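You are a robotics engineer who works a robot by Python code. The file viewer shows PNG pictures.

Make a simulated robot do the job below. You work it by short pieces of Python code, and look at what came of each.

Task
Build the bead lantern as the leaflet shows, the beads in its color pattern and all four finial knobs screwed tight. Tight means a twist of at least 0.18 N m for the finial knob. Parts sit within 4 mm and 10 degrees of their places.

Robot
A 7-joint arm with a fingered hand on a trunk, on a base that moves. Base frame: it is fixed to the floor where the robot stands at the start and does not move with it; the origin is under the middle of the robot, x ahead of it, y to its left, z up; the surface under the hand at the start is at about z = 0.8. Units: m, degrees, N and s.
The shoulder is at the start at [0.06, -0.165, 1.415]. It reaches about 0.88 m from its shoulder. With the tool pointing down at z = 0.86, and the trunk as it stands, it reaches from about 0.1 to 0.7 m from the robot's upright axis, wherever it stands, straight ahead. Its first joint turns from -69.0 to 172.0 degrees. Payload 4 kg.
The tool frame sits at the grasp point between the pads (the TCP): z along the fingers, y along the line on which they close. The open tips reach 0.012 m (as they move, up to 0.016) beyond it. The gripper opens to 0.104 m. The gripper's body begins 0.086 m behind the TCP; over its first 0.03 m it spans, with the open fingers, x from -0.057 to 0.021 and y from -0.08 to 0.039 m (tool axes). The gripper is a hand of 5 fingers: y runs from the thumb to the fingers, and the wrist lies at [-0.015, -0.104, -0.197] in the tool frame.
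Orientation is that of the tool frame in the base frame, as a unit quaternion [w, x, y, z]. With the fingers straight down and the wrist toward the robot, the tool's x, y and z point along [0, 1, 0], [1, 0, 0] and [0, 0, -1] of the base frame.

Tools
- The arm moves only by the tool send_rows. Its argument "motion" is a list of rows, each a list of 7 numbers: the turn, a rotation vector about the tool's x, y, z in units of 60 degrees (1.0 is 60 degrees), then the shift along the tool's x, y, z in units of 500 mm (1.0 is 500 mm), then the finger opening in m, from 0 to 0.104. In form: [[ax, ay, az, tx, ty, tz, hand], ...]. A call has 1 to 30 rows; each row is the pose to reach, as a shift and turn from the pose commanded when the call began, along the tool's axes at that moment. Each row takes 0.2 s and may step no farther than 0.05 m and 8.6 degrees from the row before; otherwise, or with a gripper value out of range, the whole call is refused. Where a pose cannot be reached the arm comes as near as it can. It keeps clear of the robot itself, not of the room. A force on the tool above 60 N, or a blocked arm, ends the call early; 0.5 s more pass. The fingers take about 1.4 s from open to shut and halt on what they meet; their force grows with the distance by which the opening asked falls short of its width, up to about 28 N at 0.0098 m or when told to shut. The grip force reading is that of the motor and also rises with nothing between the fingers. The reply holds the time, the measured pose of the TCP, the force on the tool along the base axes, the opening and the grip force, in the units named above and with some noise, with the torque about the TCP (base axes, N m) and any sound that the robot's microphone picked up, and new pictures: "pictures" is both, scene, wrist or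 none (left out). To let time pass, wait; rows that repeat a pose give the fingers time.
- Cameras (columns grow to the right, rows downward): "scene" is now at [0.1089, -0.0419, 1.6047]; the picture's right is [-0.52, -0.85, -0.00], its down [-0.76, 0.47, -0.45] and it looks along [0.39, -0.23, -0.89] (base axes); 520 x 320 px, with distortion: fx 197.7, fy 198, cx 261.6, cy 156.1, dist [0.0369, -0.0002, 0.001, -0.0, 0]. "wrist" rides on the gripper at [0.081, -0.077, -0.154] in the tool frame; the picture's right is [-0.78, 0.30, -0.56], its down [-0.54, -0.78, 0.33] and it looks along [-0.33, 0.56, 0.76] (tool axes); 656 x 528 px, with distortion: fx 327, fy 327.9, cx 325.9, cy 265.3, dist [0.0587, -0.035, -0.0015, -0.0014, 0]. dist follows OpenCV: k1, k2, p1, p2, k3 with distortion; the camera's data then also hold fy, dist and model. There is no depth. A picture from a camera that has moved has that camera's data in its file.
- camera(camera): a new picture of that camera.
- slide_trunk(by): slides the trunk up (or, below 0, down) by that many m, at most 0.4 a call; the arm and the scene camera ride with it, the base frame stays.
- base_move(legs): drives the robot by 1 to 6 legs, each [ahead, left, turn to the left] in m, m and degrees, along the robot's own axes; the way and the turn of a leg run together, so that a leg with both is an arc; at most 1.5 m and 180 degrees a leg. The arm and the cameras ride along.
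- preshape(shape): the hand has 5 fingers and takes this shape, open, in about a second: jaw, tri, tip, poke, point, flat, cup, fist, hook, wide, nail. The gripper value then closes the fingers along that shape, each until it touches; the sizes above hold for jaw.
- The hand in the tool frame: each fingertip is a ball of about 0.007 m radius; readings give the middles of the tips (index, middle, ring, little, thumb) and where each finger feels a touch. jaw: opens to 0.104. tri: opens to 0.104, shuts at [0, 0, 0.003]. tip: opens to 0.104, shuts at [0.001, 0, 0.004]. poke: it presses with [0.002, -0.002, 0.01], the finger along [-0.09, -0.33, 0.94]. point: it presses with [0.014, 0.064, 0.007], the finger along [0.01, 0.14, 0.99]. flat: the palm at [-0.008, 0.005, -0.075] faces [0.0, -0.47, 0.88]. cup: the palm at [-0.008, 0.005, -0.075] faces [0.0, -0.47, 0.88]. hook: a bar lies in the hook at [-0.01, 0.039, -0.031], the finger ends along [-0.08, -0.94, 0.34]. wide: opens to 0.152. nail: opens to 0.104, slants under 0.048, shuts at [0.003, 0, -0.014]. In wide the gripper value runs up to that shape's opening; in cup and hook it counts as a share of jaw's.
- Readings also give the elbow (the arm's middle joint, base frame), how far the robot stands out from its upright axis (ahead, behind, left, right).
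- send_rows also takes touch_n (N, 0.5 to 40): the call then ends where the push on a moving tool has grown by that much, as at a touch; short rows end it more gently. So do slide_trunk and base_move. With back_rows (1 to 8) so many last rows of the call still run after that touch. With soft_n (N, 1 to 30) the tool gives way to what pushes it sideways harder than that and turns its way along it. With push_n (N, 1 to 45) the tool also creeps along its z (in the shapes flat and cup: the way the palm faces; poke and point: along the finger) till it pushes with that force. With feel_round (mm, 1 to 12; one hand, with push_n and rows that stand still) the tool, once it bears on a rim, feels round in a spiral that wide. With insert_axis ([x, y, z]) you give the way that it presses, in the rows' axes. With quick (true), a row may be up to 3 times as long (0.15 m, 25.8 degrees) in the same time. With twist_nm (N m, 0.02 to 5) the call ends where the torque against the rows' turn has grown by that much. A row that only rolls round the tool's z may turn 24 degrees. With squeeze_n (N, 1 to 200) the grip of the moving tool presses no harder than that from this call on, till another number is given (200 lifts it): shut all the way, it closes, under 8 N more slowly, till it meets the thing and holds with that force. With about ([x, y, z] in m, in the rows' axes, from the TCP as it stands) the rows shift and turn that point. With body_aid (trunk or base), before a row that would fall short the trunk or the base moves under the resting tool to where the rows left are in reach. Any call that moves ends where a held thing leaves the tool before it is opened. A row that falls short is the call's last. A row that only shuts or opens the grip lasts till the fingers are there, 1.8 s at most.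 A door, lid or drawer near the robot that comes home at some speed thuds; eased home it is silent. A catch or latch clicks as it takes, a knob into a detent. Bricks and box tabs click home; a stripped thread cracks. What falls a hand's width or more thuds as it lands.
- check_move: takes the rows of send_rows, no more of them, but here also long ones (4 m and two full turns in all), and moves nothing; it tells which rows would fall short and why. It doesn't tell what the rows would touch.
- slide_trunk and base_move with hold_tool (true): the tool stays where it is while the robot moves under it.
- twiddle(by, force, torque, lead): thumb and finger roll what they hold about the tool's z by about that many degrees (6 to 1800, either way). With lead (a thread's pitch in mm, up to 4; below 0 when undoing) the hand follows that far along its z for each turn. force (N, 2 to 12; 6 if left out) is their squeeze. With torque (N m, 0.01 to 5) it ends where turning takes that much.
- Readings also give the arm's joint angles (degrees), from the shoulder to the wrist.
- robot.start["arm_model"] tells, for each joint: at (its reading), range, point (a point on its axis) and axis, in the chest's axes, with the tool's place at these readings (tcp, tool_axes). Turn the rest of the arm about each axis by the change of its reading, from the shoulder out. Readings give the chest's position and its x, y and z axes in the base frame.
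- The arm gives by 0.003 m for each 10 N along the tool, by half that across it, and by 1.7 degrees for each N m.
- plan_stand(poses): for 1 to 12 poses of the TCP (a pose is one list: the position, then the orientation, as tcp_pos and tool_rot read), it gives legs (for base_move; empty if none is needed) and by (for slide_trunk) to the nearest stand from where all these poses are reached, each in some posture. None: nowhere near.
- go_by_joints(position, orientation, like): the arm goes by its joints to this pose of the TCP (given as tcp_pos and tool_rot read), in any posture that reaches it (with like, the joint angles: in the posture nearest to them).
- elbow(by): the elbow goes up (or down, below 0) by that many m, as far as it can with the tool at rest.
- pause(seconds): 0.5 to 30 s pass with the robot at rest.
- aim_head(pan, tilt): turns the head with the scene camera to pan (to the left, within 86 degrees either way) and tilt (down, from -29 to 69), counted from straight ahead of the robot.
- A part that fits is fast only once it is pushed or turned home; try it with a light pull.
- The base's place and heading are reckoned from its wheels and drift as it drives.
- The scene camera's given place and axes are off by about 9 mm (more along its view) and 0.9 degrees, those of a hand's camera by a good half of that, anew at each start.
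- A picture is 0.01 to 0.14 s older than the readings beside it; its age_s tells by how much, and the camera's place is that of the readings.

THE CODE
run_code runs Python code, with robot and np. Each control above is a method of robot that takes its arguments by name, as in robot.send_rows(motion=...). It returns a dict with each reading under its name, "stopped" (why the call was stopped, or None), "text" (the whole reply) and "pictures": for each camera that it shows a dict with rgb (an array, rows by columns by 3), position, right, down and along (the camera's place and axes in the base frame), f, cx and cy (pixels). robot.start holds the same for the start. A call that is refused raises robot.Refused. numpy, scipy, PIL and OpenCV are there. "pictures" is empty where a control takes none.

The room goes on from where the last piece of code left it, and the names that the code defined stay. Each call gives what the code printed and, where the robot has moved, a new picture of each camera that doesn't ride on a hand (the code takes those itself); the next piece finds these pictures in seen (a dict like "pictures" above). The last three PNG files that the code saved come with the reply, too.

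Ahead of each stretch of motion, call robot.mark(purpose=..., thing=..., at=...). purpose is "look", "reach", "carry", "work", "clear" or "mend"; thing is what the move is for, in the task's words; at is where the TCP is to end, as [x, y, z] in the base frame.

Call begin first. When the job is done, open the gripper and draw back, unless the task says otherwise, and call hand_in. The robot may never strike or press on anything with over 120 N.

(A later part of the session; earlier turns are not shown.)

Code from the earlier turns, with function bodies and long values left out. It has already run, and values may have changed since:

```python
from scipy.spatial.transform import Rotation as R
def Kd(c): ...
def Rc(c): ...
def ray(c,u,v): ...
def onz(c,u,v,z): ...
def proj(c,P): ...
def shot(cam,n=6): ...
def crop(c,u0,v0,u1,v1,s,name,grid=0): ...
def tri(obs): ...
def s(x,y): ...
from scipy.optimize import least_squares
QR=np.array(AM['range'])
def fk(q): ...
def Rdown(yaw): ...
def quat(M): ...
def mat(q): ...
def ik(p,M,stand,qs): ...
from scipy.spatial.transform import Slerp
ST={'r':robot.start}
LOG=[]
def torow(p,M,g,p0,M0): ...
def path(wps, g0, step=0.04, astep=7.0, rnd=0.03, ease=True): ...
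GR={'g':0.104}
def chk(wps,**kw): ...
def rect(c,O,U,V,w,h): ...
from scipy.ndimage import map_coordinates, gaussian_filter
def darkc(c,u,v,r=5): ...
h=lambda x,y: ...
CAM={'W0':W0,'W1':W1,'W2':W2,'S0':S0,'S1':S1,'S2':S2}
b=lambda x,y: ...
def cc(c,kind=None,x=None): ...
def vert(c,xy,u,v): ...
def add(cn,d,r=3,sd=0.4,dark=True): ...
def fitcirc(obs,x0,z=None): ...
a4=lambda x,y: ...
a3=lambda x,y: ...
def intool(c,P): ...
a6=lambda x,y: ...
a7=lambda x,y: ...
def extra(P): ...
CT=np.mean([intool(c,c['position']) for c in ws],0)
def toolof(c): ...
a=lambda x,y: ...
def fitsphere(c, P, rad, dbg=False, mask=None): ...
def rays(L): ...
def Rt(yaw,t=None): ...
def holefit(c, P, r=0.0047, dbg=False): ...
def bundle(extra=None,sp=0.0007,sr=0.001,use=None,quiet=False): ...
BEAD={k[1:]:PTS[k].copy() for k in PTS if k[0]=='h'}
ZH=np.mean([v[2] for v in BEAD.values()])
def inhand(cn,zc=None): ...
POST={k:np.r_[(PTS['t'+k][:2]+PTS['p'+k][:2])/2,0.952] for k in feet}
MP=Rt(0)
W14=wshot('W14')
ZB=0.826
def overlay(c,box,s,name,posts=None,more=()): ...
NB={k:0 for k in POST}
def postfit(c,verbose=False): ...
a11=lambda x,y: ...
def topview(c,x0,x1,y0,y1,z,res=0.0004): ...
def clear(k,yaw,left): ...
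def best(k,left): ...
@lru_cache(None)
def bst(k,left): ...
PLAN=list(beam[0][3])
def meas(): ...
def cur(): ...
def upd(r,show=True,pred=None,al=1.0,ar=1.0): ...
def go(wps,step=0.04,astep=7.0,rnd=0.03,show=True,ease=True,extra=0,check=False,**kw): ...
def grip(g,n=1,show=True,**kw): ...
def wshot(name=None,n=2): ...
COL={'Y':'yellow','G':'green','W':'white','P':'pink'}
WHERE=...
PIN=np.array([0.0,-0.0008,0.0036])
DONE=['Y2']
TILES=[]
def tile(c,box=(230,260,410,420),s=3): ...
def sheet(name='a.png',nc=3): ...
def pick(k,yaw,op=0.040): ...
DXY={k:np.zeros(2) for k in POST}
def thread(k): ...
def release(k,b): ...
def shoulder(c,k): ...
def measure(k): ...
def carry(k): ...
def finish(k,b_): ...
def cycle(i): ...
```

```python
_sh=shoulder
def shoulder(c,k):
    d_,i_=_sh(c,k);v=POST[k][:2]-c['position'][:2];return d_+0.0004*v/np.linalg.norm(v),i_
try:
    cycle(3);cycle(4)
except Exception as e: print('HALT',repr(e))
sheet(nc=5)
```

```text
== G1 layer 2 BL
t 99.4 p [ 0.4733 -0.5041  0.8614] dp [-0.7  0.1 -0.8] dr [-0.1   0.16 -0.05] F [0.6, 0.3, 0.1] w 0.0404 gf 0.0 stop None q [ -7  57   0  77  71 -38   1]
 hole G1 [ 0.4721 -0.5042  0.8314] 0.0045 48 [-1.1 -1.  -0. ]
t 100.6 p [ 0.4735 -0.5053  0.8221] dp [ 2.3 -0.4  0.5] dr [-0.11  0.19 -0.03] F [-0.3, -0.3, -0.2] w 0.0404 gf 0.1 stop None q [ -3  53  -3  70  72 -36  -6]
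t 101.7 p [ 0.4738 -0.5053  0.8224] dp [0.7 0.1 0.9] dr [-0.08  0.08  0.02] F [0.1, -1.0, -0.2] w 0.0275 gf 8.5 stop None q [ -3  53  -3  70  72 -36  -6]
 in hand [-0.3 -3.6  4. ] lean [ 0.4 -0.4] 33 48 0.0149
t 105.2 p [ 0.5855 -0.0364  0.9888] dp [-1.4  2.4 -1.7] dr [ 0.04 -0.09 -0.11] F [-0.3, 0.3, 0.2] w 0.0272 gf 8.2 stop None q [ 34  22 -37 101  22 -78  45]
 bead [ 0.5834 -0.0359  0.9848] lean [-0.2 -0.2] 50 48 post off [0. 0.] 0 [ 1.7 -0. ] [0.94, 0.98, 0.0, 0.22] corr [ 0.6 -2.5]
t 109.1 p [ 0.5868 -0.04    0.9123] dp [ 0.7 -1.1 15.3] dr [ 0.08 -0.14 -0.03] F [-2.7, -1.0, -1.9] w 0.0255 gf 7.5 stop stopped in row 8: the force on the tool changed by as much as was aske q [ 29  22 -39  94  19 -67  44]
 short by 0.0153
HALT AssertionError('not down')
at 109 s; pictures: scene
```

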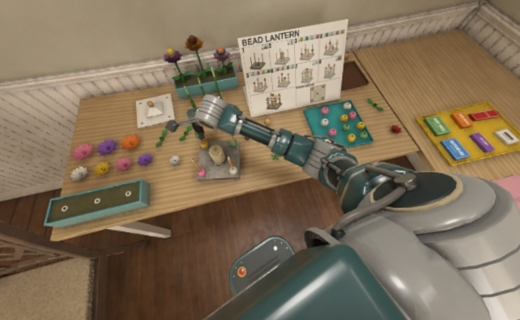

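```python
for n in ('pk','in','hv','th'): tile(cc(CAM[n]),s=4)
sheet(nc=2)
print(ST['r']['fingertips'],ST['r'].get('touch'))
```

```text
[[0.0004, 0.0163, 0.004], [-0.0084, -0.0014, -0.058], [-0.0248, -0.0035, -0.0658], [-0.0372, -0.0046, -0.0707], [-0.0004, -0.0244, 0.0024]] [[-0.0001, 0.012, 0.0042], None, None, None, [0.0009, -0.0183, 0.0036]]
at 109 s; pictures: a.png
```

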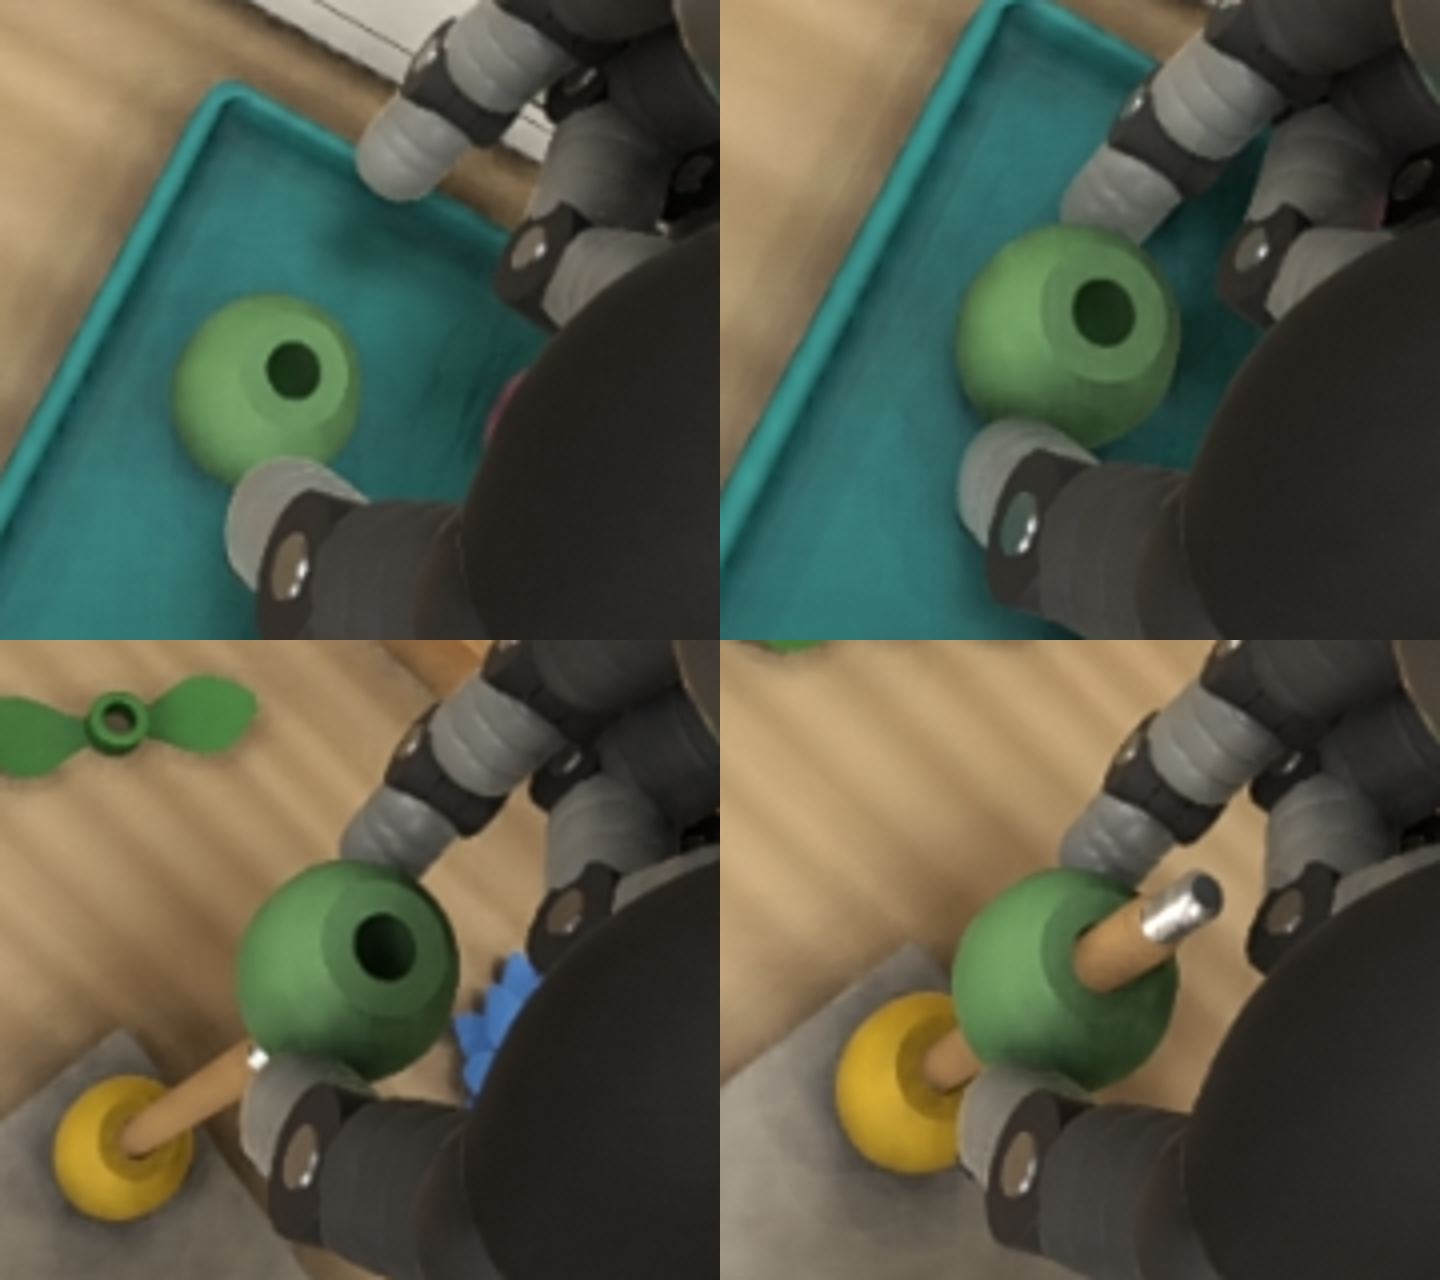

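```python
def _sh(c,k):
    P=POST[k];im=gaussian_filter(c['rgb'].astype(float),(0.5,0.5,0));v=P[:2]-c['position'][:2];D=np.linalg.norm(v);v=v/D;n=np.array([-v[1],v[0],0])
    def samp(Q):
        uv=proj(c,Q.reshape(-1,3));return np.stack([map_coordinates(im[...,j],[uv[:,1],uv[:,0]],order=1,mode='nearest') for j in range(3)],-1).reshape(*Q.shape[:-1],3)
    ss=np.linspace(-0.009,0.009,181);zs=np.linspace(max(0.87,ZB+0.026*NB[k]+0.004),0.921,12)
    pr=samp(np.array([np.r_[P[:2],z]+ss[:,None]*n for z in zs]));lg=np.log(pr+10);lum=lg.mean(2,keepdims=True);ft=np.concatenate([lum,(lg-lum)*2.5],2)
    g=np.linalg.norm(np.gradient(gaussian_filter(ft,(0,2,0)),axis=1),axis=2)
    gl=g[:,:90]/g[:,20:80].max(1,keepdims=True);gr=g[:,91:]/g[:,101:161].max(1,keepdims=True);g=np.r_[gl.mean(0),0,gr.mean(0)]
    o=np.arange(-30,31);sc=g[90+o-39]+g[90+o+39];lat=o[sc.argmax()]*1e-4
    zz=np.linspace(0.915,0.952,149);q=samp(np.array([np.r_[P[:2],z]+(lat+np.linspace(-0.001,0.001,5))[:,None]*n for z in zz])).mean(1)
    ch=(q[:,0]-q[:,2])/(q.sum(1)+20);hi=np.median(ch[:20]);i=np.argmax(ch<hi*0.55);za=np.interp(hi*0.55,ch[[i,i-1]],zz[[i,i-1]])
    al=(za-0.94)*D/(c['position'][2]-0.9385)+0.003
    return lat*n[:2]+al*v,(round(lat*1000,2),round(al*1000,2),round(sc.max(),2),round(hi,2))
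print(_sh(cc(CAM['hv']),'BL'));NB['BL']=0;print(_sh(cc(W14),'BL'));NB['BL']=1
release('BL','G1')
def thread(k):
    p,M=cur();t0=p+np.r_[ST['corr'],0];zc=ZB+0.013+0.026*NB[k];ze=max(0.893,zc+0.0015)-(M@ST['BT'])[2]
    r=go([(t0-[0,0,0.012],M,0),(np.r_[t0[:2],ze],M,0)],step=0.012,rnd=0.002,ease=False,touch_n=6)
    tile(cc(wshot('th')));return r,cur()[0][2]-ze
def carry(k):
    p,M=cur();tg=np.r_[POST[k][:2]+DXY[k],0.991]-MP@ST['BT'];ST['endz']=max(0.897,ZB+0.013+0.026*NB[k]+0.0045)
    robot.mark(purpose='carry',thing=ST['thing'],at=[float(tg[0]),float(tg[1]),ST['endz']])
    mid=p+(tg-p)*0.45;mid[2]=1.005;mid[0]=max(mid[0],0.43)
    Mm=Slerp([0,1],R.from_matrix([M,MP]))(0.55).as_matrix()
    r=go([(p+[0,0,0.075],M,0),(mid,Mm,0),(tg+[0,0,0.018],MP,0),(tg,MP,0)],rnd=0.035,step=0.044,astep=7.5,check=True)
    assert r['grip_width']>0.02 and not r['stopped']
    tile(cc(wshot('hv')));CAM['hv_%s%d'%(k,NB[k])]=CAM['hv'];measure(k)
try:
    cycle(4)
except Exception as e: print('HALT',repr(e))
sheet(nc=3)
```

```text
(array([-0.0004, -0.0007]), (np.float64(-0.8), np.float64(0.09), np.float64(1.81), np.float64(0.22)))
(array([0.0004, 0.0012]), (np.float64(1.2), np.float64(-0.4), np.float64(1.84), np.float64(0.22)))
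== P3 layer 2 FR
t 114.7 p [ 0.369  -0.5158  0.8616] dp [ 0.3  2.2 -0.5] dr [ 0.2   0.19 -0.07] F [0.3, -0.5, 0.0] w 0.0408 gf 0.0 stop None q [-39  58  20  92  64 -30  18]
 hole P3 [ 0.3678 -0.5167  0.8314] 0.0045 48 [-0.6 -0.3  0.5]
t 115.7 p [ 0.3684 -0.5176  0.8219] dp [ 0.6  0.3 -0.3] dr [-0.04 -0.3  -0.26] F [-0.2, -0.5, -0.9] w 0.0408 gf 0.2 stop None q [-33  56  12  86  64 -26  14]
t 117.2 p [ 0.3686 -0.5176  0.8219] dp [ 0.5 -0.1  0. ] dr [-0.03 -0.2  -0.07] F [-0.4, 0.2, 0.0] w 0.0247 gf 8.0 stop None q [-33  56  12  86  64 -26  14]
 in hand [ 0.3 -1.2  3.6] lean [ 0.5 -0.5] 40 48 0.0151
t 120.6 p [ 0.4253 -0.085   0.9951] dp [-1.2  0.1  1. ] dr [0.16 0.01 0.22] F [0.3, 0.3, 0.2] w 0.0251 gf 8.3 stop None q [ 14  41 -35 134  22 -83  57]
 bead [ 0.4247 -0.0837  0.9917] lean [ 0.4 -0.3] 41 48 post off [-0. -0.] 1 [ 0.3 -0.1] [0.1, -0.1, 1.88, 0.22] corr [ 1.4 -0.7]
t 125.1 p [ 0.4269 -0.0859  0.897 ] dp [ 0.5 -0.8  1.7] dr [0.11 0.09 0.07] F [-0.8, 0.2, 1.3] w 0.025 gf 7.7 stop None q [  6  39 -38 122  12 -66  56]
 short by 0.0006
at 127 s; pictures: scene, a.png
```

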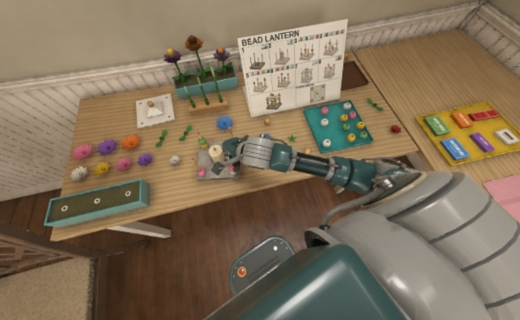

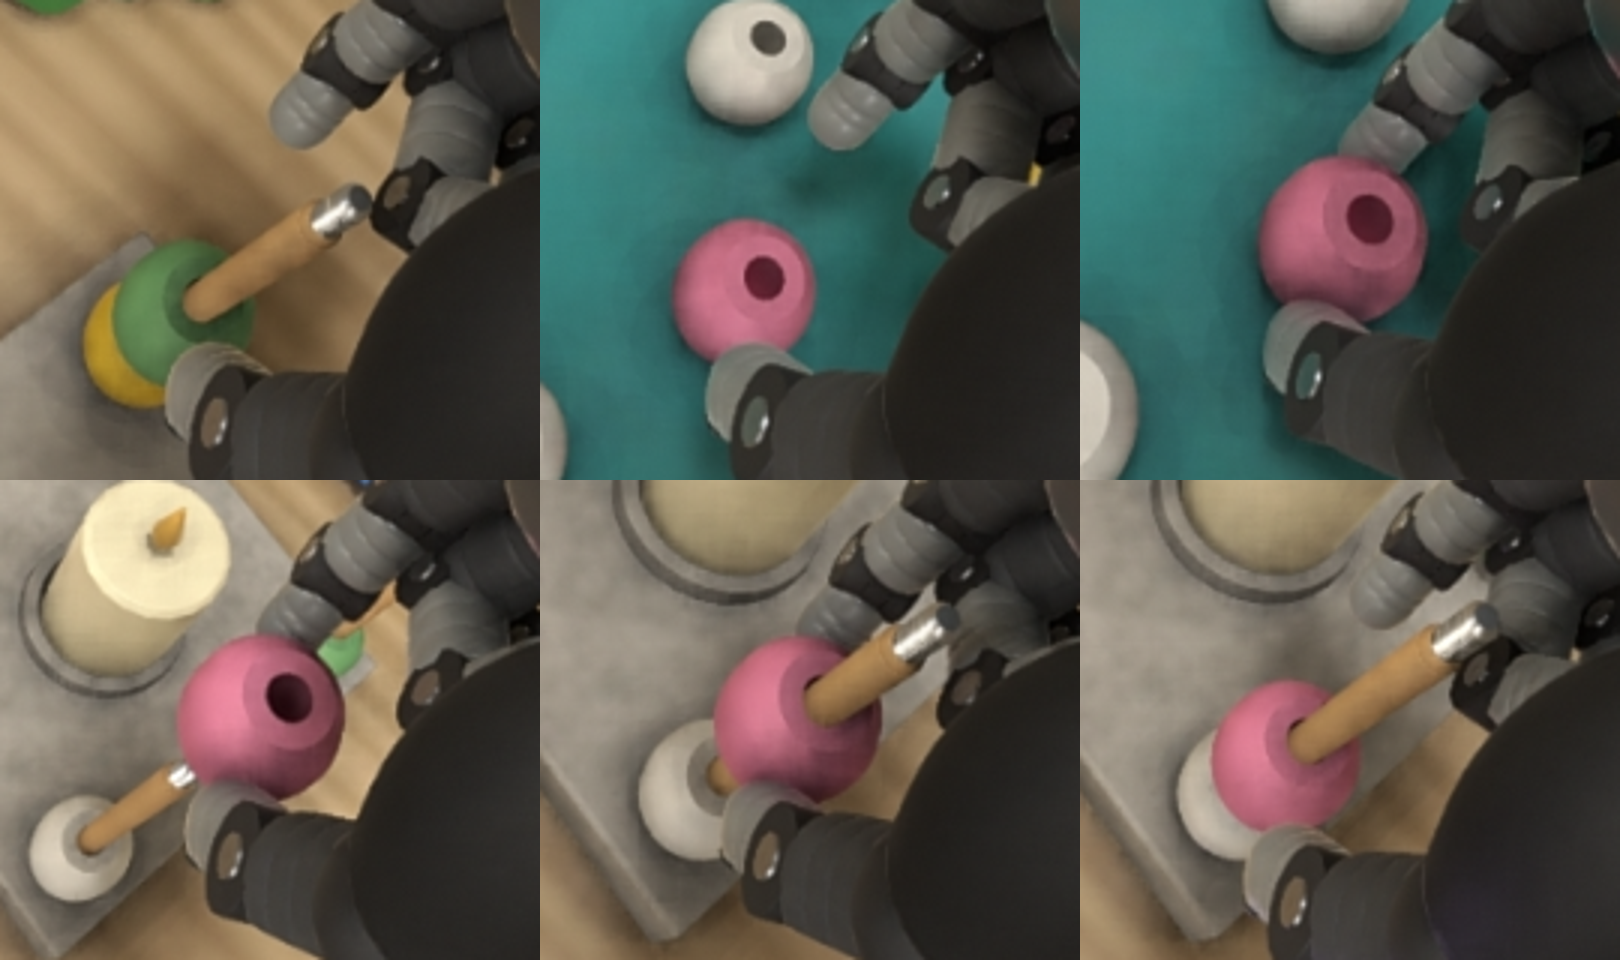

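```python
for i,nm in ((5,'a.png'),(6,'b.png')):
    try: cycle(i)
    except Exception as e: print('HALT',repr(e));sheet(nm,nc=3);break
    sheet(nm,nc=3)
```

```text
== W2 layer 2 BR
t 130.3 p [ 0.4244 -0.5241  0.8611] dp [-0.7 -3.6 -1.3] dr [-0.19  0.15  0.12] F [0.2, 0.7, -0.8] w 0.0399 gf 0.1 stop None q [-21  71  -6  80  90 -22  -1]
 hole W2 [ 0.4236 -0.5207  0.8314] 0.0045 48 [-0.7  0.   0.5]
t 131.3 p [ 0.4245 -0.5217  0.8217] dp [ 0.7 -0.2 -0.6] dr [-0.23  0.15  0.26] F [-1.1, -0.5, -0.5] w 0.0399 gf 0.1 stop None q [-14  64 -10  74  88 -24  -7]
t 132.4 p [ 0.4245 -0.5217  0.8215] dp [ 0.1  0.1 -0.7] dr [-0.19  0.04  0.11] F [-0.5, 0.3, 0.3] w 0.0263 gf 7.5 stop None q [-14  64 -10  74  88 -23  -7]
 in hand [-1.5 -1.1  2.8] lean [ 0.3 -0.2] 49 48 0.0155
t 135.5 p [ 0.5283 -0.1372  0.995 ] dp [0.3 2.7 1.3] dr [ 0.35 -0.06 -0.02] F [-0.5, -0.4, -0.2] w 0.0269 gf 3.8 stop None q [-66 139  31 115  29 -32 118]
 bead [ 0.5276 -0.139   0.9919] lean [ 0.3 -0.1] 45 48 post off [-1.  -1.3] 1 [ 0.1 -2. ] [-1.6, 0.87, 1.82, 0.23] corr [-0.6 -2.8]
t 137.1 p [ 0.5286 -0.1409  0.9654] dp [ 0.9 -0.8 69.3] dr [ 0.19 -0.08 -0.  ] F [-0.1, 0.3, 0.5] w 0.0269 gf 3.4 stop None q [-66 147  22 113  13 -30 140]
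  >> out of reach, approached as far as the arm can: row 3 (row 3: joint 1, 2 at its end (1 is at the shoulder); short by 0.003 m and 0.0 degrees)
 short by 0.0693
HALT AssertionError('not down')
at 137 s; pictures: scene, a.png
```

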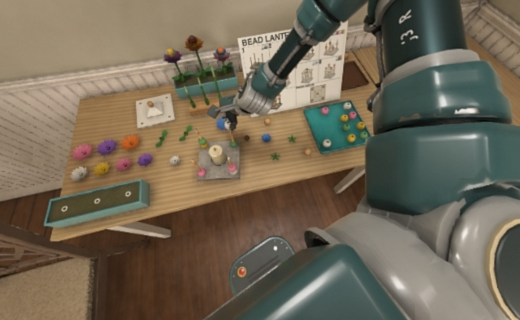

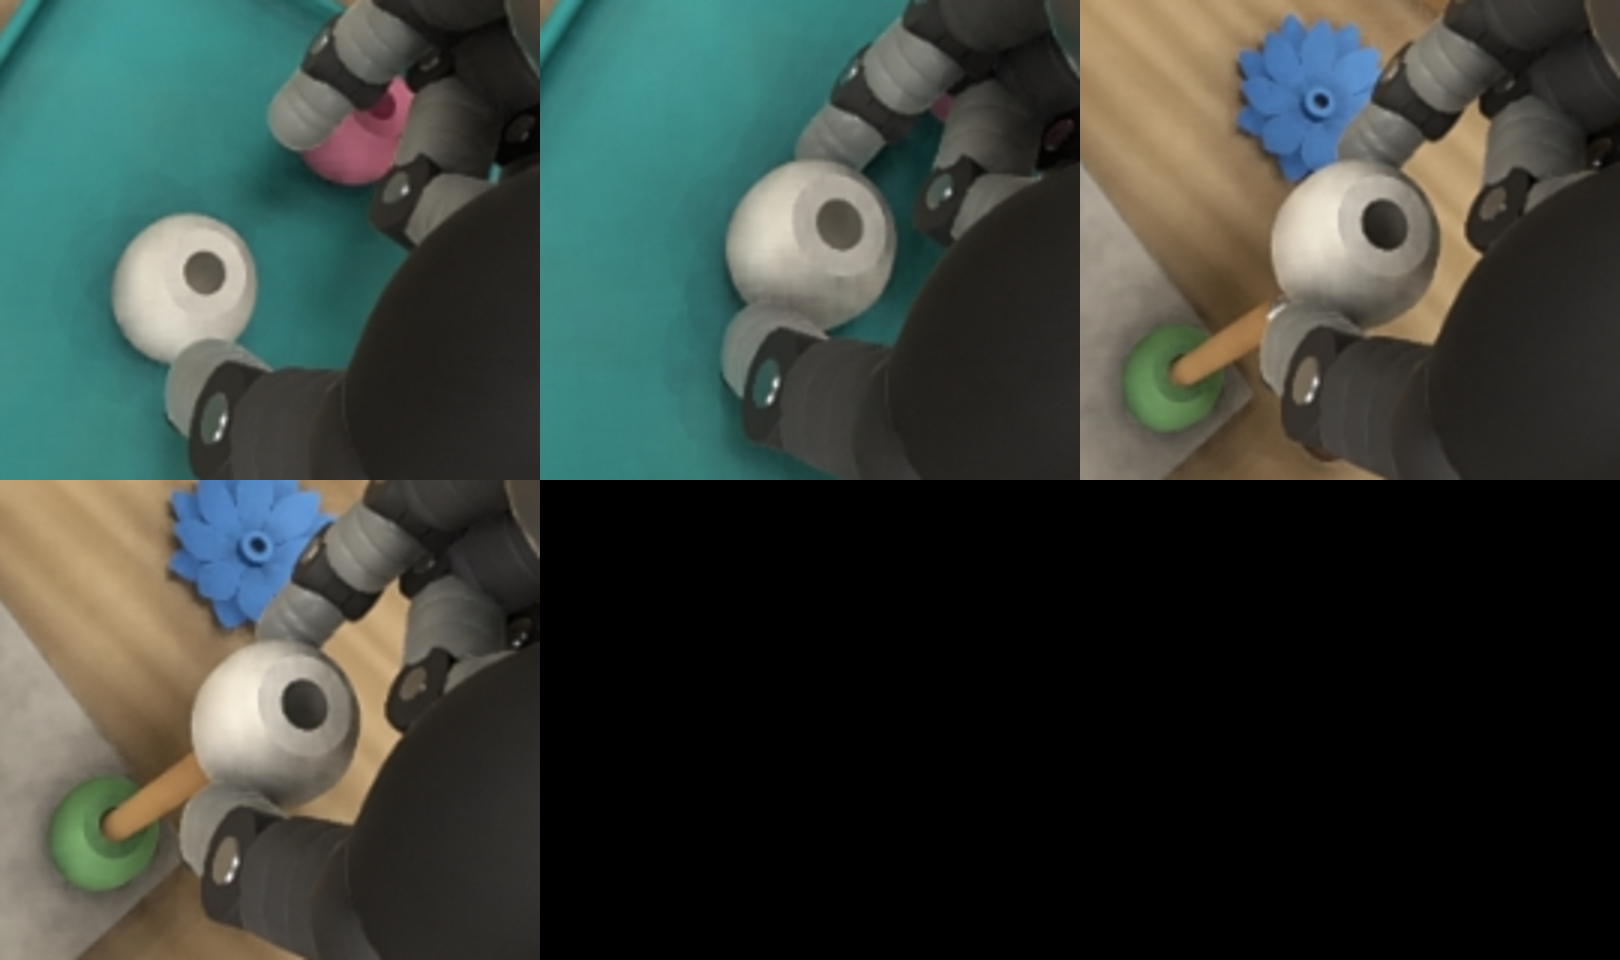

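```python
print(ST['r']['text'])
for l in LOG[-22:]: print(l['clock'],l['elbow'],np.round(l['joint angles']))
p,M=cur();robot.mark(purpose='mend',thing='white bead',at=[float(p[0]),float(p[1]),0.995])
go([(np.r_[p[:2],0.995],MP,0)],step=0.02,check=True)
ez=ST['r']['elbow'][2];print(ez)
r=robot.elbow(by=float(max(-0.5,1.06-ez)));upd(r);print(r['text'])
```

```text
clock: 137.1
tcp_pos: [0.5289, -0.14, 0.9659]
tool_rot: [-0.076, 0.703, 0.704, 0.071]
ft_force: [-0.1, 0.3, 0.5]
moment: [0.0, 0.02, 0.01]
grip_width: 0.0269
gripper_force: 3.4
shape: tip
fingertips: [[0.0001, 0.0191, 0.0033], [-0.0074, -0.0041, -0.0547], [-0.0249, -0.0053, -0.0625], [-0.0361, -0.0077, -0.0676], [0.0012, -0.0214, 0.0033]]
touch: [[0.0, 0.015, 0.0037], -, -, -, [-0.0006, -0.0156, 0.0035]]
joint angles: [-66.4, 146.7, 22.0, 112.6, 13.1, -29.5, 139.7]
elbow: [0.3314, -0.3457, 1.4254]
out of reach, approached as far as the arm can: row 3 (row 3: joint 1, 2 at its end (1 is at the shoulder); short by 0.003 m and 0.0 degrees)
joints allow a turn about the tool's z of: [0.0, -20.0]
trunk travel left (down, up): [-0.821, 0.089]
robot x, y, heading: [-0.0008, -0.0015, -0.2]
stands out: [0.573, 0.24, 0.24, 0.426]
chest position: [0.0031, -0.0024, 1.3255]
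chest axes: [[1.0, 0.0, -0.0029], [0.0, 1.0, 0.0024], [0.0029, -0.0024, 1.0]]
head pan, tilt: [-31.6, 63.0]
85.0 [0.0332, -0.4342, 1.1171] [-13.  51.  14.  66.  82. -42. -24.]
86.5 [0.0291, -0.4314, 1.1142] [-13.  51.  14.  66.  82. -42. -24.]
90.2 [0.1236, -0.3541, 1.0516] [  9.  36. -29. 133.  19. -83.  51.]
94.2 [0.0812, -0.3495, 1.0411] [  1.  34. -32. 123.  11. -68.  50.]
95.9 [0.0844, -0.35, 1.0388] [  1.  34. -32. 123.  11. -68.  50.]
99.4 [0.0591, -0.4519, 1.1396] [ -7.  57.  -0.  77.  71. -38.   1.]
100.6 [0.0683, -0.4323, 1.1191] [ -3.  53.  -3.  70.  72. -36.  -6.]
101.7 [0.0702, -0.4351, 1.1181] [ -3.  53.  -3.  70.  72. -36.  -6.]
105.2 [0.247, -0.2838, 1.0687] [ 34.  22. -37. 101.  22. -78.  45.]
109.1 [0.2274, -0.282, 1.0518] [ 29.  22. -39.  94.  19. -67.  44.]
110.6 [0.2242, -0.2787, 1.0518] [ 29.  22. -39.  93.  19. -66.  44.]
114.7 [-0.0373, -0.457, 1.1751] [-39.  58.  20.  92.  64. -30.  18.]
115.7 [-0.0286, -0.4483, 1.1597] [-33.  56.  12.  86.  64. -26.  14.]
117.2 [-0.0286, -0.4483, 1.1597] [-33.  56.  12.  86.  64. -26.  14.]
120.6 [0.1405, -0.3796, 1.0729] [ 14.  41. -35. 134.  22. -83.  57.]
125.1 [0.1011, -0.3703, 1.0569] [  6.  39. -38. 122.  12. -66.  56.]
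126.6 [0.1016, -0.372, 1.0546] [  5.  39. -38. 122.  12. -66.  56.]
130.3 [0.039, -0.4862, 1.2108] [-21.  71.  -6.  80.  90. -22.  -1.]
131.3 [0.0431, -0.4691, 1.1756] [-14.  64. -10.  74.  88. -24.  -7.]
132.4 [0.0387, -0.4684, 1.1784] [-14.  64. -10.  74.  88. -23.  -7.]
135.5 [0.3061, -0.3812, 1.4148] [-66. 139.  31. 115.  29. -32. 118.]
137.1 [0.3314, -0.3457, 1.4254] [-66. 147.  22. 113.  13. -30. 140.]
t 138.2 p [ 0.5281 -0.1402  0.9951] dp [-1.4  1.9  0.4] dr [-0.11 -0.24 -0.01] F [-0.2, 0.0, -0.8] w 0.0269 gf 2.9 stop None q [-62 144  23 116  21 -30 132]
1.4393
t 138.9 p [ 0.5268 -0.1414  0.9954] dp [-1.3 -1.3  0.3] dr [-0.13 -0.16  0.12] F [0.3, 0.2, 0.7] w 0.0269 gf 3.7 stop None q [-66 138  30 116  28 -33 119]
clock: 138.9
tcp_pos: [0.5268, -0.1408, 0.9955]
tool_rot: [-0.072, 0.704, 0.702, 0.073]
ft_force: [0.3, 0.2, 0.7]
moment: [-0.02, -0.04, -0.03]
grip_width: 0.0269
gripper_force: 3.7
shape: tip
fingertips: [[0.0001, 0.0191, 0.0033], [-0.0074, -0.0041, -0.0547], [-0.0249, -0.0053, -0.0625], [-0.0361, -0.0077, -0.0676], [0.0012, -0.0214, 0.0033]]
touch: [[0.0003, 0.0143, 0.0049], -, -, -, [-0.001, -0.0152, 0.0027]]
joint angles: [-65.8, 138.1, 30.5, 115.5, 27.8, -32.6, 118.6]
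elbow: [0.3057, -0.3858, 1.4146]
out of reach, approached as far as the arm can: row 1
trunk travel left (down, up): [-0.821, 0.089]
robot x, y, heading: [-0.0008, -0.0015, -0.2]
stands out: [0.573, 0.24, 0.24, 0.47]
chest position: [0.0006, -0.0048, 1.3255]
chest axes: [[1.0, 0.0, -0.0024], [0.0, 1.0, 0.0034], [0.0024, -0.0034, 1.0]]
head pan, tilt: [-31.6, 63.0]
at 139 s; pictures: scene
```

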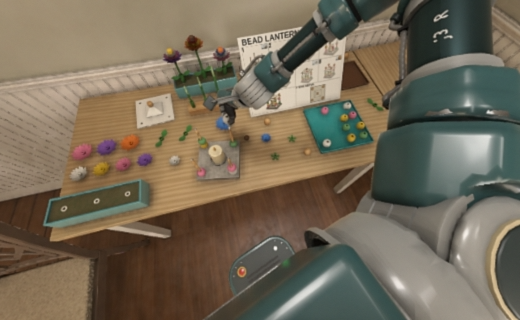

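```python
def fkw(q):
    r=ST['r'];Cx=np.array(r['chest axes']).T;o=np.array(r['chest position']);p,M,pts=fk(q);return o+Cx@p,Cx@M,pts@Cx.T+o
qn=np.array(ST['r']['joint angles']);print(fkw(qn)[0],cur()[0])
stand=(0.002,-0.003,0,1.326)
for (ps,pe) in (([0.50,-0.15,1.06],[0.527,-0.14,1.04]),([0.527,-0.141,1.04],[0.527,-0.14,1.04])):
    qa,e,_=ik(ps,MP,stand,qn);qb,e2,pts=ik(pe,MP,stand,np.array([15,22,-15,118,25,-90,28.]));print(np.round(qa),e,np.round(qb),e2,pts[3])
    for t_ in np.linspace(0,1,9):
        p,M,pts=fkw(qa+(qb-qa)*t_);print('  ',round(t_,2),p,'tilt',round(np.degrees(np.arccos(-M[2,2]))),'cam',p+M@CT,'elbow',pts[3])
```

```text
[ 0.5249 -0.138   0.9962] [ 0.5268 -0.1414  0.9954]
[-50. 136.  23. 124.  36. -30. 114.] 8.920963592662324e-05 [ 20.  24. -10. 118.  28. -91.  28.] 1.7885741213420806e-05 [ 0.1857 -0.2978  1.0395]
   0.0 [ 0.498  -0.1509  1.0578] tilt 12 cam [ 0.4222 -0.1036  1.2259] elbow [ 0.2627 -0.3971  1.4701]
   0.12 [ 0.5264 -0.2494  1.0946] tilt 12 cam [ 0.4361 -0.1737  1.244 ] elbow [ 0.1961 -0.4508  1.4504]
   0.25 [ 0.5252 -0.3317  1.1108] tilt 15 cam [ 0.4371 -0.2328  1.2474] elbow [ 0.1349 -0.4871  1.4055]
   0.38 [ 0.5093 -0.3855  1.1026] tilt 16 cam [ 0.4324 -0.2731  1.2356] elbow [ 0.0887 -0.5036  1.3404]
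   0.5 [ 0.4934 -0.4029  1.0755] tilt 13 cam [ 0.4292 -0.2882  1.2131] elbow [ 0.0641 -0.4994  1.2635]
   0.62 [ 0.4878 -0.3816  1.0419] tilt 10 cam [ 0.432  -0.2746  1.189 ] elbow [ 0.0643 -0.4748  1.1848]
   0.75 [ 0.4952 -0.325   1.0169] tilt 8 cam [ 0.4403 -0.2333  1.1744] elbow [ 0.0883 -0.4312  1.1152]
   0.88 [ 0.5108 -0.2411  1.0132] tilt 10 cam [ 0.449  -0.1698  1.1785] elbow [ 0.1308 -0.3712  1.0639]
   1.0 [ 0.5249 -0.1408  1.0378] tilt 12 cam [ 0.4492 -0.0936  1.2058] elbow [ 0.1836 -0.2986  1.0375]
[-56. 139.  26. 118.  35. -29. 115.] 6.996644996803117e-05 [ 20.  24. -10. 118.  28. -91.  28.] 1.7885741213420806e-05 [ 0.1857 -0.2978  1.0395]
   0.0 [ 0.5249 -0.1418  1.0378] tilt 12 cam [ 0.4492 -0.0946  1.2058] elbow [ 0.2884 -0.3822  1.4542]
   0.12 [ 0.5518 -0.2577  1.0822] tilt 11 cam [ 0.4624 -0.1772  1.2297] elbow [ 0.218  -0.441   1.4466]
   0.25 [ 0.5428 -0.3528  1.1039] tilt 15 cam [ 0.4584 -0.2465  1.2373] elbow [ 0.1498 -0.482   1.4102]
   0.38 [ 0.5167 -0.4135  1.0973] tilt 15 cam [ 0.4467 -0.2931  1.227 ] elbow [ 0.0954 -0.5025  1.3494]
   0.5 [ 0.4925 -0.4319  1.0684] tilt 13 cam [ 0.4371 -0.31    1.2037] elbow [ 0.0637 -0.501   1.2727]
   0.62 [ 0.4826 -0.4064  1.0321] tilt 8 cam [ 0.4357 -0.2939  1.1782] elbow [ 0.0595 -0.4778  1.1916]
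   0.75 [ 0.4901 -0.3422  1.0063] tilt 6 cam [ 0.4425 -0.2469  1.164 ] elbow [ 0.0823 -0.4342  1.1185]
   0.88 [ 0.5084 -0.2494  1.0059] tilt 9 cam [ 0.4507 -0.1763  1.1718] elbow [ 0.1269 -0.3732  1.0645]
   1.0 [ 0.5249 -0.1408  1.0378] tilt 12 cam [ 0.4492 -0.0936  1.2058] elbow [ 0.1836 -0.2986  1.0375]
at 139 s; pictures: none, as the robot has not moved
```

```python
robot.mark(purpose='mend',thing='white bead',at=[0.5,-0.22,1.04])
go([([0.50,-0.17,1.05],MP,0)],step=0.03,check=True)
qn=np.array(ST['r']['joint angles'])
for pe in ([0.5,-0.19,1.04],[0.5,-0.25,1.04],[0.49,-0.30,1.04]):
    qb,e2,pts=ik(pe,MP,stand,np.array([10,22,-5,122,30,-90,20.]))
    T=np.array([fkw(qn+(qb-qn)*t_)[0] for t_ in np.linspace(0,1,21)]);print(pe,np.round(qb),T.min(0),T.max(0))
    try:
        r=robot.go_by_joints(position=pe,orientation=[float(v) for v in quat(MP)],like=[float(v) for v in qb]);upd(r,pred=(np.array(pe),MP),al=0.7,ar=0.35);print(r['text']);break
    except robot.Refused as e: print('refused',e)
```

```text
t 140.2 p [ 0.5001 -0.1696  1.0495] dp [ 0.3  1.1 -1.5] dr [-0.34  0.16  0.01] F [0.4, -0.4, 0.7] w 0.0269 gf 3.2 stop None q [-51 132  22 124  34 -30 112]
[0.5, -0.19, 1.04] [ 13.  25.   0. 122.  32. -93.  21.] [ 0.4783 -0.3981  1.0235] [ 0.5264 -0.1655  1.1044]
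refused it found no way there; nothing moved
[0.5, -0.25, 1.04] [ 11.  29.   8. 118.  40. -90.  14.] [ 0.4824 -0.4148  1.0343] [ 0.5337 -0.1655  1.1186]
t 144.3 p [ 0.5005 -0.2498  1.0405] dp [0.7 0.3 0.7] dr [ 0.07  0.07 -0.05] F [0.5, -0.4, 0.3] w 0.0253 gf 3.5 stop None q [ 11  30   7 118  40 -90  16]
clock: 144.3
tcp_pos: [0.5008, -0.2496, 1.0402]
tool_rot: [-0.075, 0.703, 0.703, 0.074]
ft_force: [0.5, -0.4, 0.3]
moment: [0.0, -0.01, 0.02]
grip_width: 0.0253
gripper_force: 3.5
shape: tip
fingertips: [[0.0001, 0.0191, 0.0033], [-0.0079, -0.0029, -0.0555], [-0.0255, -0.0069, -0.0612], [-0.0361, -0.0077, -0.0676], [0.0012, -0.0214, 0.0033]]
touch: [[0.0001, 0.0135, 0.004], -, -, -, [-0.0014, -0.0158, 0.0029]]
joint angles: [11.4, 30.4, 7.2, 118.4, 39.7, -90.4, 15.7]
elbow: [0.1379, -0.3392, 1.0423]
trunk travel left (down, up): [-0.821, 0.089]
robot x, y, heading: [-0.0008, -0.0015, -0.2]
stands out: [0.545, 0.24, 0.24, 0.411]
chest position: [0.0017, -0.0028, 1.3246]
chest axes: [[1.0, 0.0, -0.0017], [0.0, 1.0, 0.0029], [0.0017, -0.0029, 1.0]]
head pan, tilt: [-31.6, 63.0]
at 144 s; pictures: scene
```

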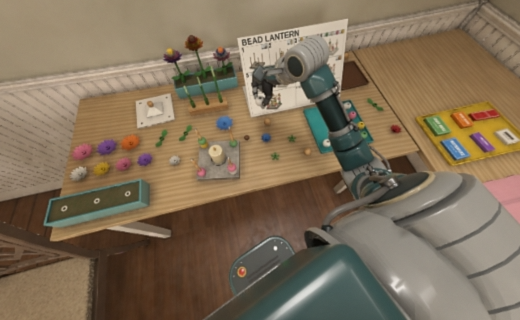

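```python
k='BR';tg=np.r_[POST[k][:2]+DXY[k],0.991]-MP@ST['BT']
robot.mark(purpose='carry',thing='white bead',at=[float(tg[0]),float(tg[1]),0.897])
try:
    go([(tg+[0,0,0.025],MP,0),(tg,MP,0)],rnd=0.03,check=True)
    tile(cc(wshot('hv')));measure(k);finish(k,'W2')
except Exception as e: print('HALT',repr(e))
sheet()
```

```text
t 145.7 p [ 0.5276 -0.1395  0.9946] dp [-1.3 -1.3  1.5] dr [-0.01  0.14  0.16] F [-1.5, 0.9, 0.0] w 0.0253 gf 3.5 stop None q [ 15  20 -10 115  24 -86  24]
 bead [ 0.527  -0.1417  0.9915] lean [ 0.  -0.2] 47 48 post off [0.3 0.4] 1 [0.7 0.3] [0.6, 0.02, 1.85, 0.23] corr [0.4 2.1]
t 150.1 p [ 0.5279 -0.1373  0.8956] dp [-0.5  0.3 -1.3] dr [0.05 0.06 0.07] F [0.4, -0.5, -0.7] w 0.0253 gf 3.4 stop None q [  8  19 -12 105  20 -69  20]
 short by -0.0004
at 152 s; pictures: scene, a.png
```

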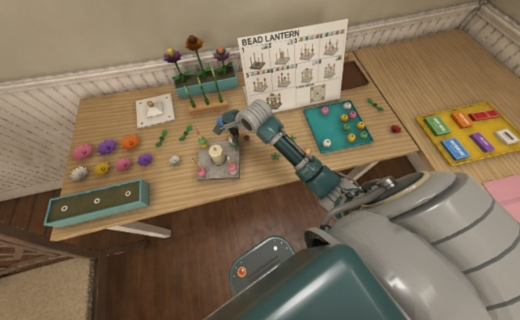

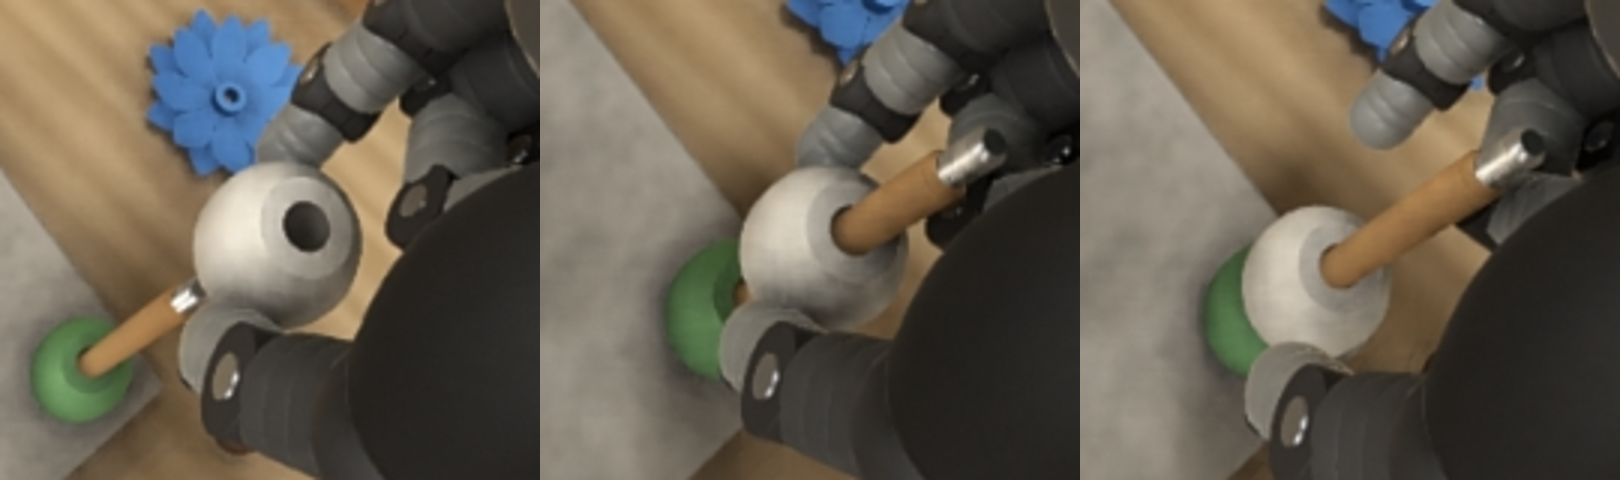

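```python
def ik_low(p,M,qs,w=0.05):
    # IK that prefers a low elbow a little outside the shoulder
    Rz=np.eye(3);pc=np.array(p)-[stand[0],stand[1],stand[3]]
    def f(q):
        a_,b_,pts=fk(q);return np.r_[(a_-pc)*1000,R.from_matrix(b_@M.T).as_rotvec()*300,(q-qs)*0.002,w*(q[1]-30)*0.2,w*np.maximum(0,np.abs(q[5])-95)]
    s_=least_squares(f,np.clip(qs,QR[:,0]+1,QR[:,1]-1),bounds=(QR[:,0],QR[:,1]));return s_.x,np.linalg.norm(s_.fun[:6])
def jointway(pe,Me,qb):
    qn=np.array(ST['r']['joint angles']);T=np.array([fkw(qn+(qb-qn)*t_)[0] for t_ in np.linspace(0,1,41)]);T+=np.linspace(1,0,41)[:,None]*(cur()[0]-T[0])+np.linspace(0,1,41)[:,None]*(pe-T[-1])
    near=np.min([np.linalg.norm(T[:,:2]-P[:2],axis=1) for P in POST.values()],0)<0.085
    return T,(T[near,2].min() if near.any() else 9),T[:,2].min(),(T[:,:2]@[0.952,-0.305]-(0.678+(T[:,2]-0.81)*0.55))[T[:,1]<-0.2].max()
def pick(k,yaw,op=0.040):
    p,M=cur();Mk=Rt(yaw);tg=np.r_[BEAD[k][:2],ZH-0.013]-Mk@PIN;ST['thing']=COL[k[0]]+' bead'
    robot.mark(purpose='reach',thing=ST['thing'],at=[float(v) for v in tg])
    up=np.r_[p[:2],1.003];mid=up+(tg-up)*0.5;mid[2]=0.975;mid[0]=max(mid[0],0.43 if tg[1]>-0.52 else 0.40)
    Mm=Slerp([0,1],R.from_matrix([M,Mk]))(0.5).as_matrix()
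    if ST['r']['joint angles'][1]>29 or ST['r']['elbow'][1]<-0.335:
        side=up+(tg-up)*0.1/np.linalg.norm((tg-up)[:2]);side[2]=1.0;side[0]=max(side[0],0.42)
        go([(up,M,GR['g']),(side,M,op)],rnd=0.03,step=0.044,check=True)
        pe=tg+[0,0,0.055];qb,e=ik_low(pe,Mk,np.array([-10,30,30,80,30,-60,0.]));T,z1,z2,lf=jointway(pe,Mk,qb);print(' by joints',np.round(qb),round(e,2),round(z1,3),round(z2,3),round(lf,3))
        assert e<1 and z1>0.975 and z2>0.868 and lf<-0.05,'joint way'
        r=robot.go_by_joints(position=[float(v) for v in pe],orientation=[float(v) for v in quat(Mk)],like=[float(v) for v in qb]);upd(r,pred=(pe,Mk),al=0.7,ar=0.35)
    else:
        go([(up,M,GR['g']),(up+(mid-up)*[0.5,0.5,0],M,op),(mid,Mm,op),(tg+[0,0,0.08],Mk,op),(tg+[0,0,0.04],Mk,op)],rnd=0.035,step=0.044,astep=7.5,check=True)
    c=cc(wshot('pk'));tile(c);x,r_,n=holefit(c,[*BEAD[k][:2],ZH],0.0045);print(' hole',k,x,round(r_,4),n,np.round((x-BEAD[k])*1000,1))
    assert n>=36 and abs(r_-0.0045)<0.0005,'hole fit'
    tg=x-[0,0,0.013]-Mk@PIN
    r=go([(tg+[0,0,0.022],Mk,op),(tg,Mk,op)],step=0.02,rnd=0.005);assert np.linalg.norm(r['ft_force'])<4,'force'
    r=grip(0.0,squeeze_n=8);assert 0.02<r['grip_width']<0.032,'grip'
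    c=cc(wshot('in'));tile(c);C,x,n2,n,rad=inhand('in',ZH-0.013);ST['BT']=intool(c,C)
    print(' in hand',np.round(ST['BT']*1000,1),'lean',np.round((x-C)[:2]*1000,1),n2,n,round(rad,4))
    assert n2>25 and n>=36 and np.linalg.norm((x-C)[:2])<0.0015,'in hand'
    assert ST['r']['joint angles'][1]<60,'elbow high'
PIN=np.array([0.0006,-0.0008,0.0036])
def run(idx):
    for i,nm in zip(idx,('a.png','b.png','c.png')):
        try: cycle(i)
        except Exception as e:
            print('HALT',repr(e))
            if TILES: sheet(nm,nc=3)
            break
        sheet(nm,nc=3)
run([6,7])
```

```text
== Y4 layer 2 FL
t 156.3 p [ 0.3075 -0.5634  0.8614] dp [ 0.9  1.1 -0.6] dr [-0.12 -0.12 -0.28] F [-0.9, -0.4, 0.2] w 0.0407 gf 0.0 stop None q [-19  18  46 101  17 -61  34]
 hole Y4 [ 0.3071 -0.5629  0.8314] 0.0045 48 [-0.7 -0.   0. ]
t 157.3 p [ 0.3066 -0.564   0.8224] dp [1.3 0.5 1.7] dr [-0.11 -0.16 -0.3 ] F [-0.1, 0.5, 0.0] w 0.0407 gf 0.1 stop None q [-18  17  44  95  16 -55  32]
t 158.8 p [ 0.3069 -0.5639  0.8228] dp [0.8 0.5 1.3] dr [-0.08 -0.1  -0.18] F [0.7, 0.4, -0.5] w 0.0273 gf 8.4 stop None q [-18  17  44  95  16 -55  32]
 in hand [-0.7 -1.2  4.3] lean [0.1 0. ] 50 48 0.0154
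t 162.9 p [0.4818 0.0178 0.9965] dp [1.2 1.3 1.6] dr [ 0.04 -0.04 -0.07] F [0.6, 0.3, 0.3] w 0.0272 gf 8.1 stop None q [ 19  13 -35 119   7 -91  45]
 bead [0.4812 0.0182 0.9921] lean [-0.4  0.2] 46 48 post off [-0.3 -0.4] 1 [ 0.5 -0.8] [-0.4, 0.52, 1.83, 0.23] corr [-0.1 -1.5]
t 167.2 p [0.4818 0.0156 0.8979] dp [ 0.1 -2.   1.4] dr [-0.07  0.23 -0.04] F [-0.7, 1.9, 0.9] w 0.0272 gf 8.1 stop None q [ 11  15 -37 109   3 -74  46]
 short by 0.0005
== G3 layer 3 FL
t 173.2 p [ 0.3572 -0.5804  0.8617] dp [-1.3 -0.5 -0.2] dr [-0.16  0.25  0.09] F [-0.3, 0.6, 1.4] w 0.0409 gf 0.0 stop None q [-18  52  27  64  91 -60 -49]
 hole G3 [ 0.3573 -0.5793  0.8314] 0.0045 48 [ 0.1 -0.5  0.1]
t 174.3 p [ 0.3581 -0.5805  0.8215] dp [-0.3  0.4 -0.9] dr [-0.12  0.27  0.19] F [-0.5, -0.4, 0.1] w 0.0409 gf 0.1 stop None q [-12  49  23  57  91 -59 -56]
t 175.8 p [ 0.3583 -0.5804  0.8214] dp [ 0.9  0.1 -0.4] dr [-0.1   0.14  0.13] F [-0.2, -0.4, 0.0] w 0.0266 gf 8.1 stop None q [-12  49  23  57  91 -59 -56]
 in hand [ 0.7 -1.1  3.2] lean [ 0.5 -0.4] 38 48 0.015
t 180.1 p [0.4812 0.0149 0.993 ] dp [-0.8 -0.8 -1.5] dr [ 0.28 -0.18  0.13] F [0.6, 0.2, -0.6] w 0.0271 gf 7.6 stop None q [ 22  18 -40 119  10 -90  51]
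 bead [0.4807 0.0159 0.99  ] lean [ 0.1 -0. ] 50 48 post off [0.2 0.3] 1 [ 1.7 -0.5] [0.5, 1.25, 1.83, 0.23] corr [1.9 1. ]
t 184.4 p [0.4828 0.0154 0.8956] dp [-0.6 -1.4 -1.1] dr [ 0.12 -0.08  0.01] F [-1.5, 1.8, 1.3] w 0.026 gf 8.0 stop None q [ 15  19 -42 109   5 -73  51]
 short by -0.0004
at 186 s; pictures: scene, a.png, b.png
```

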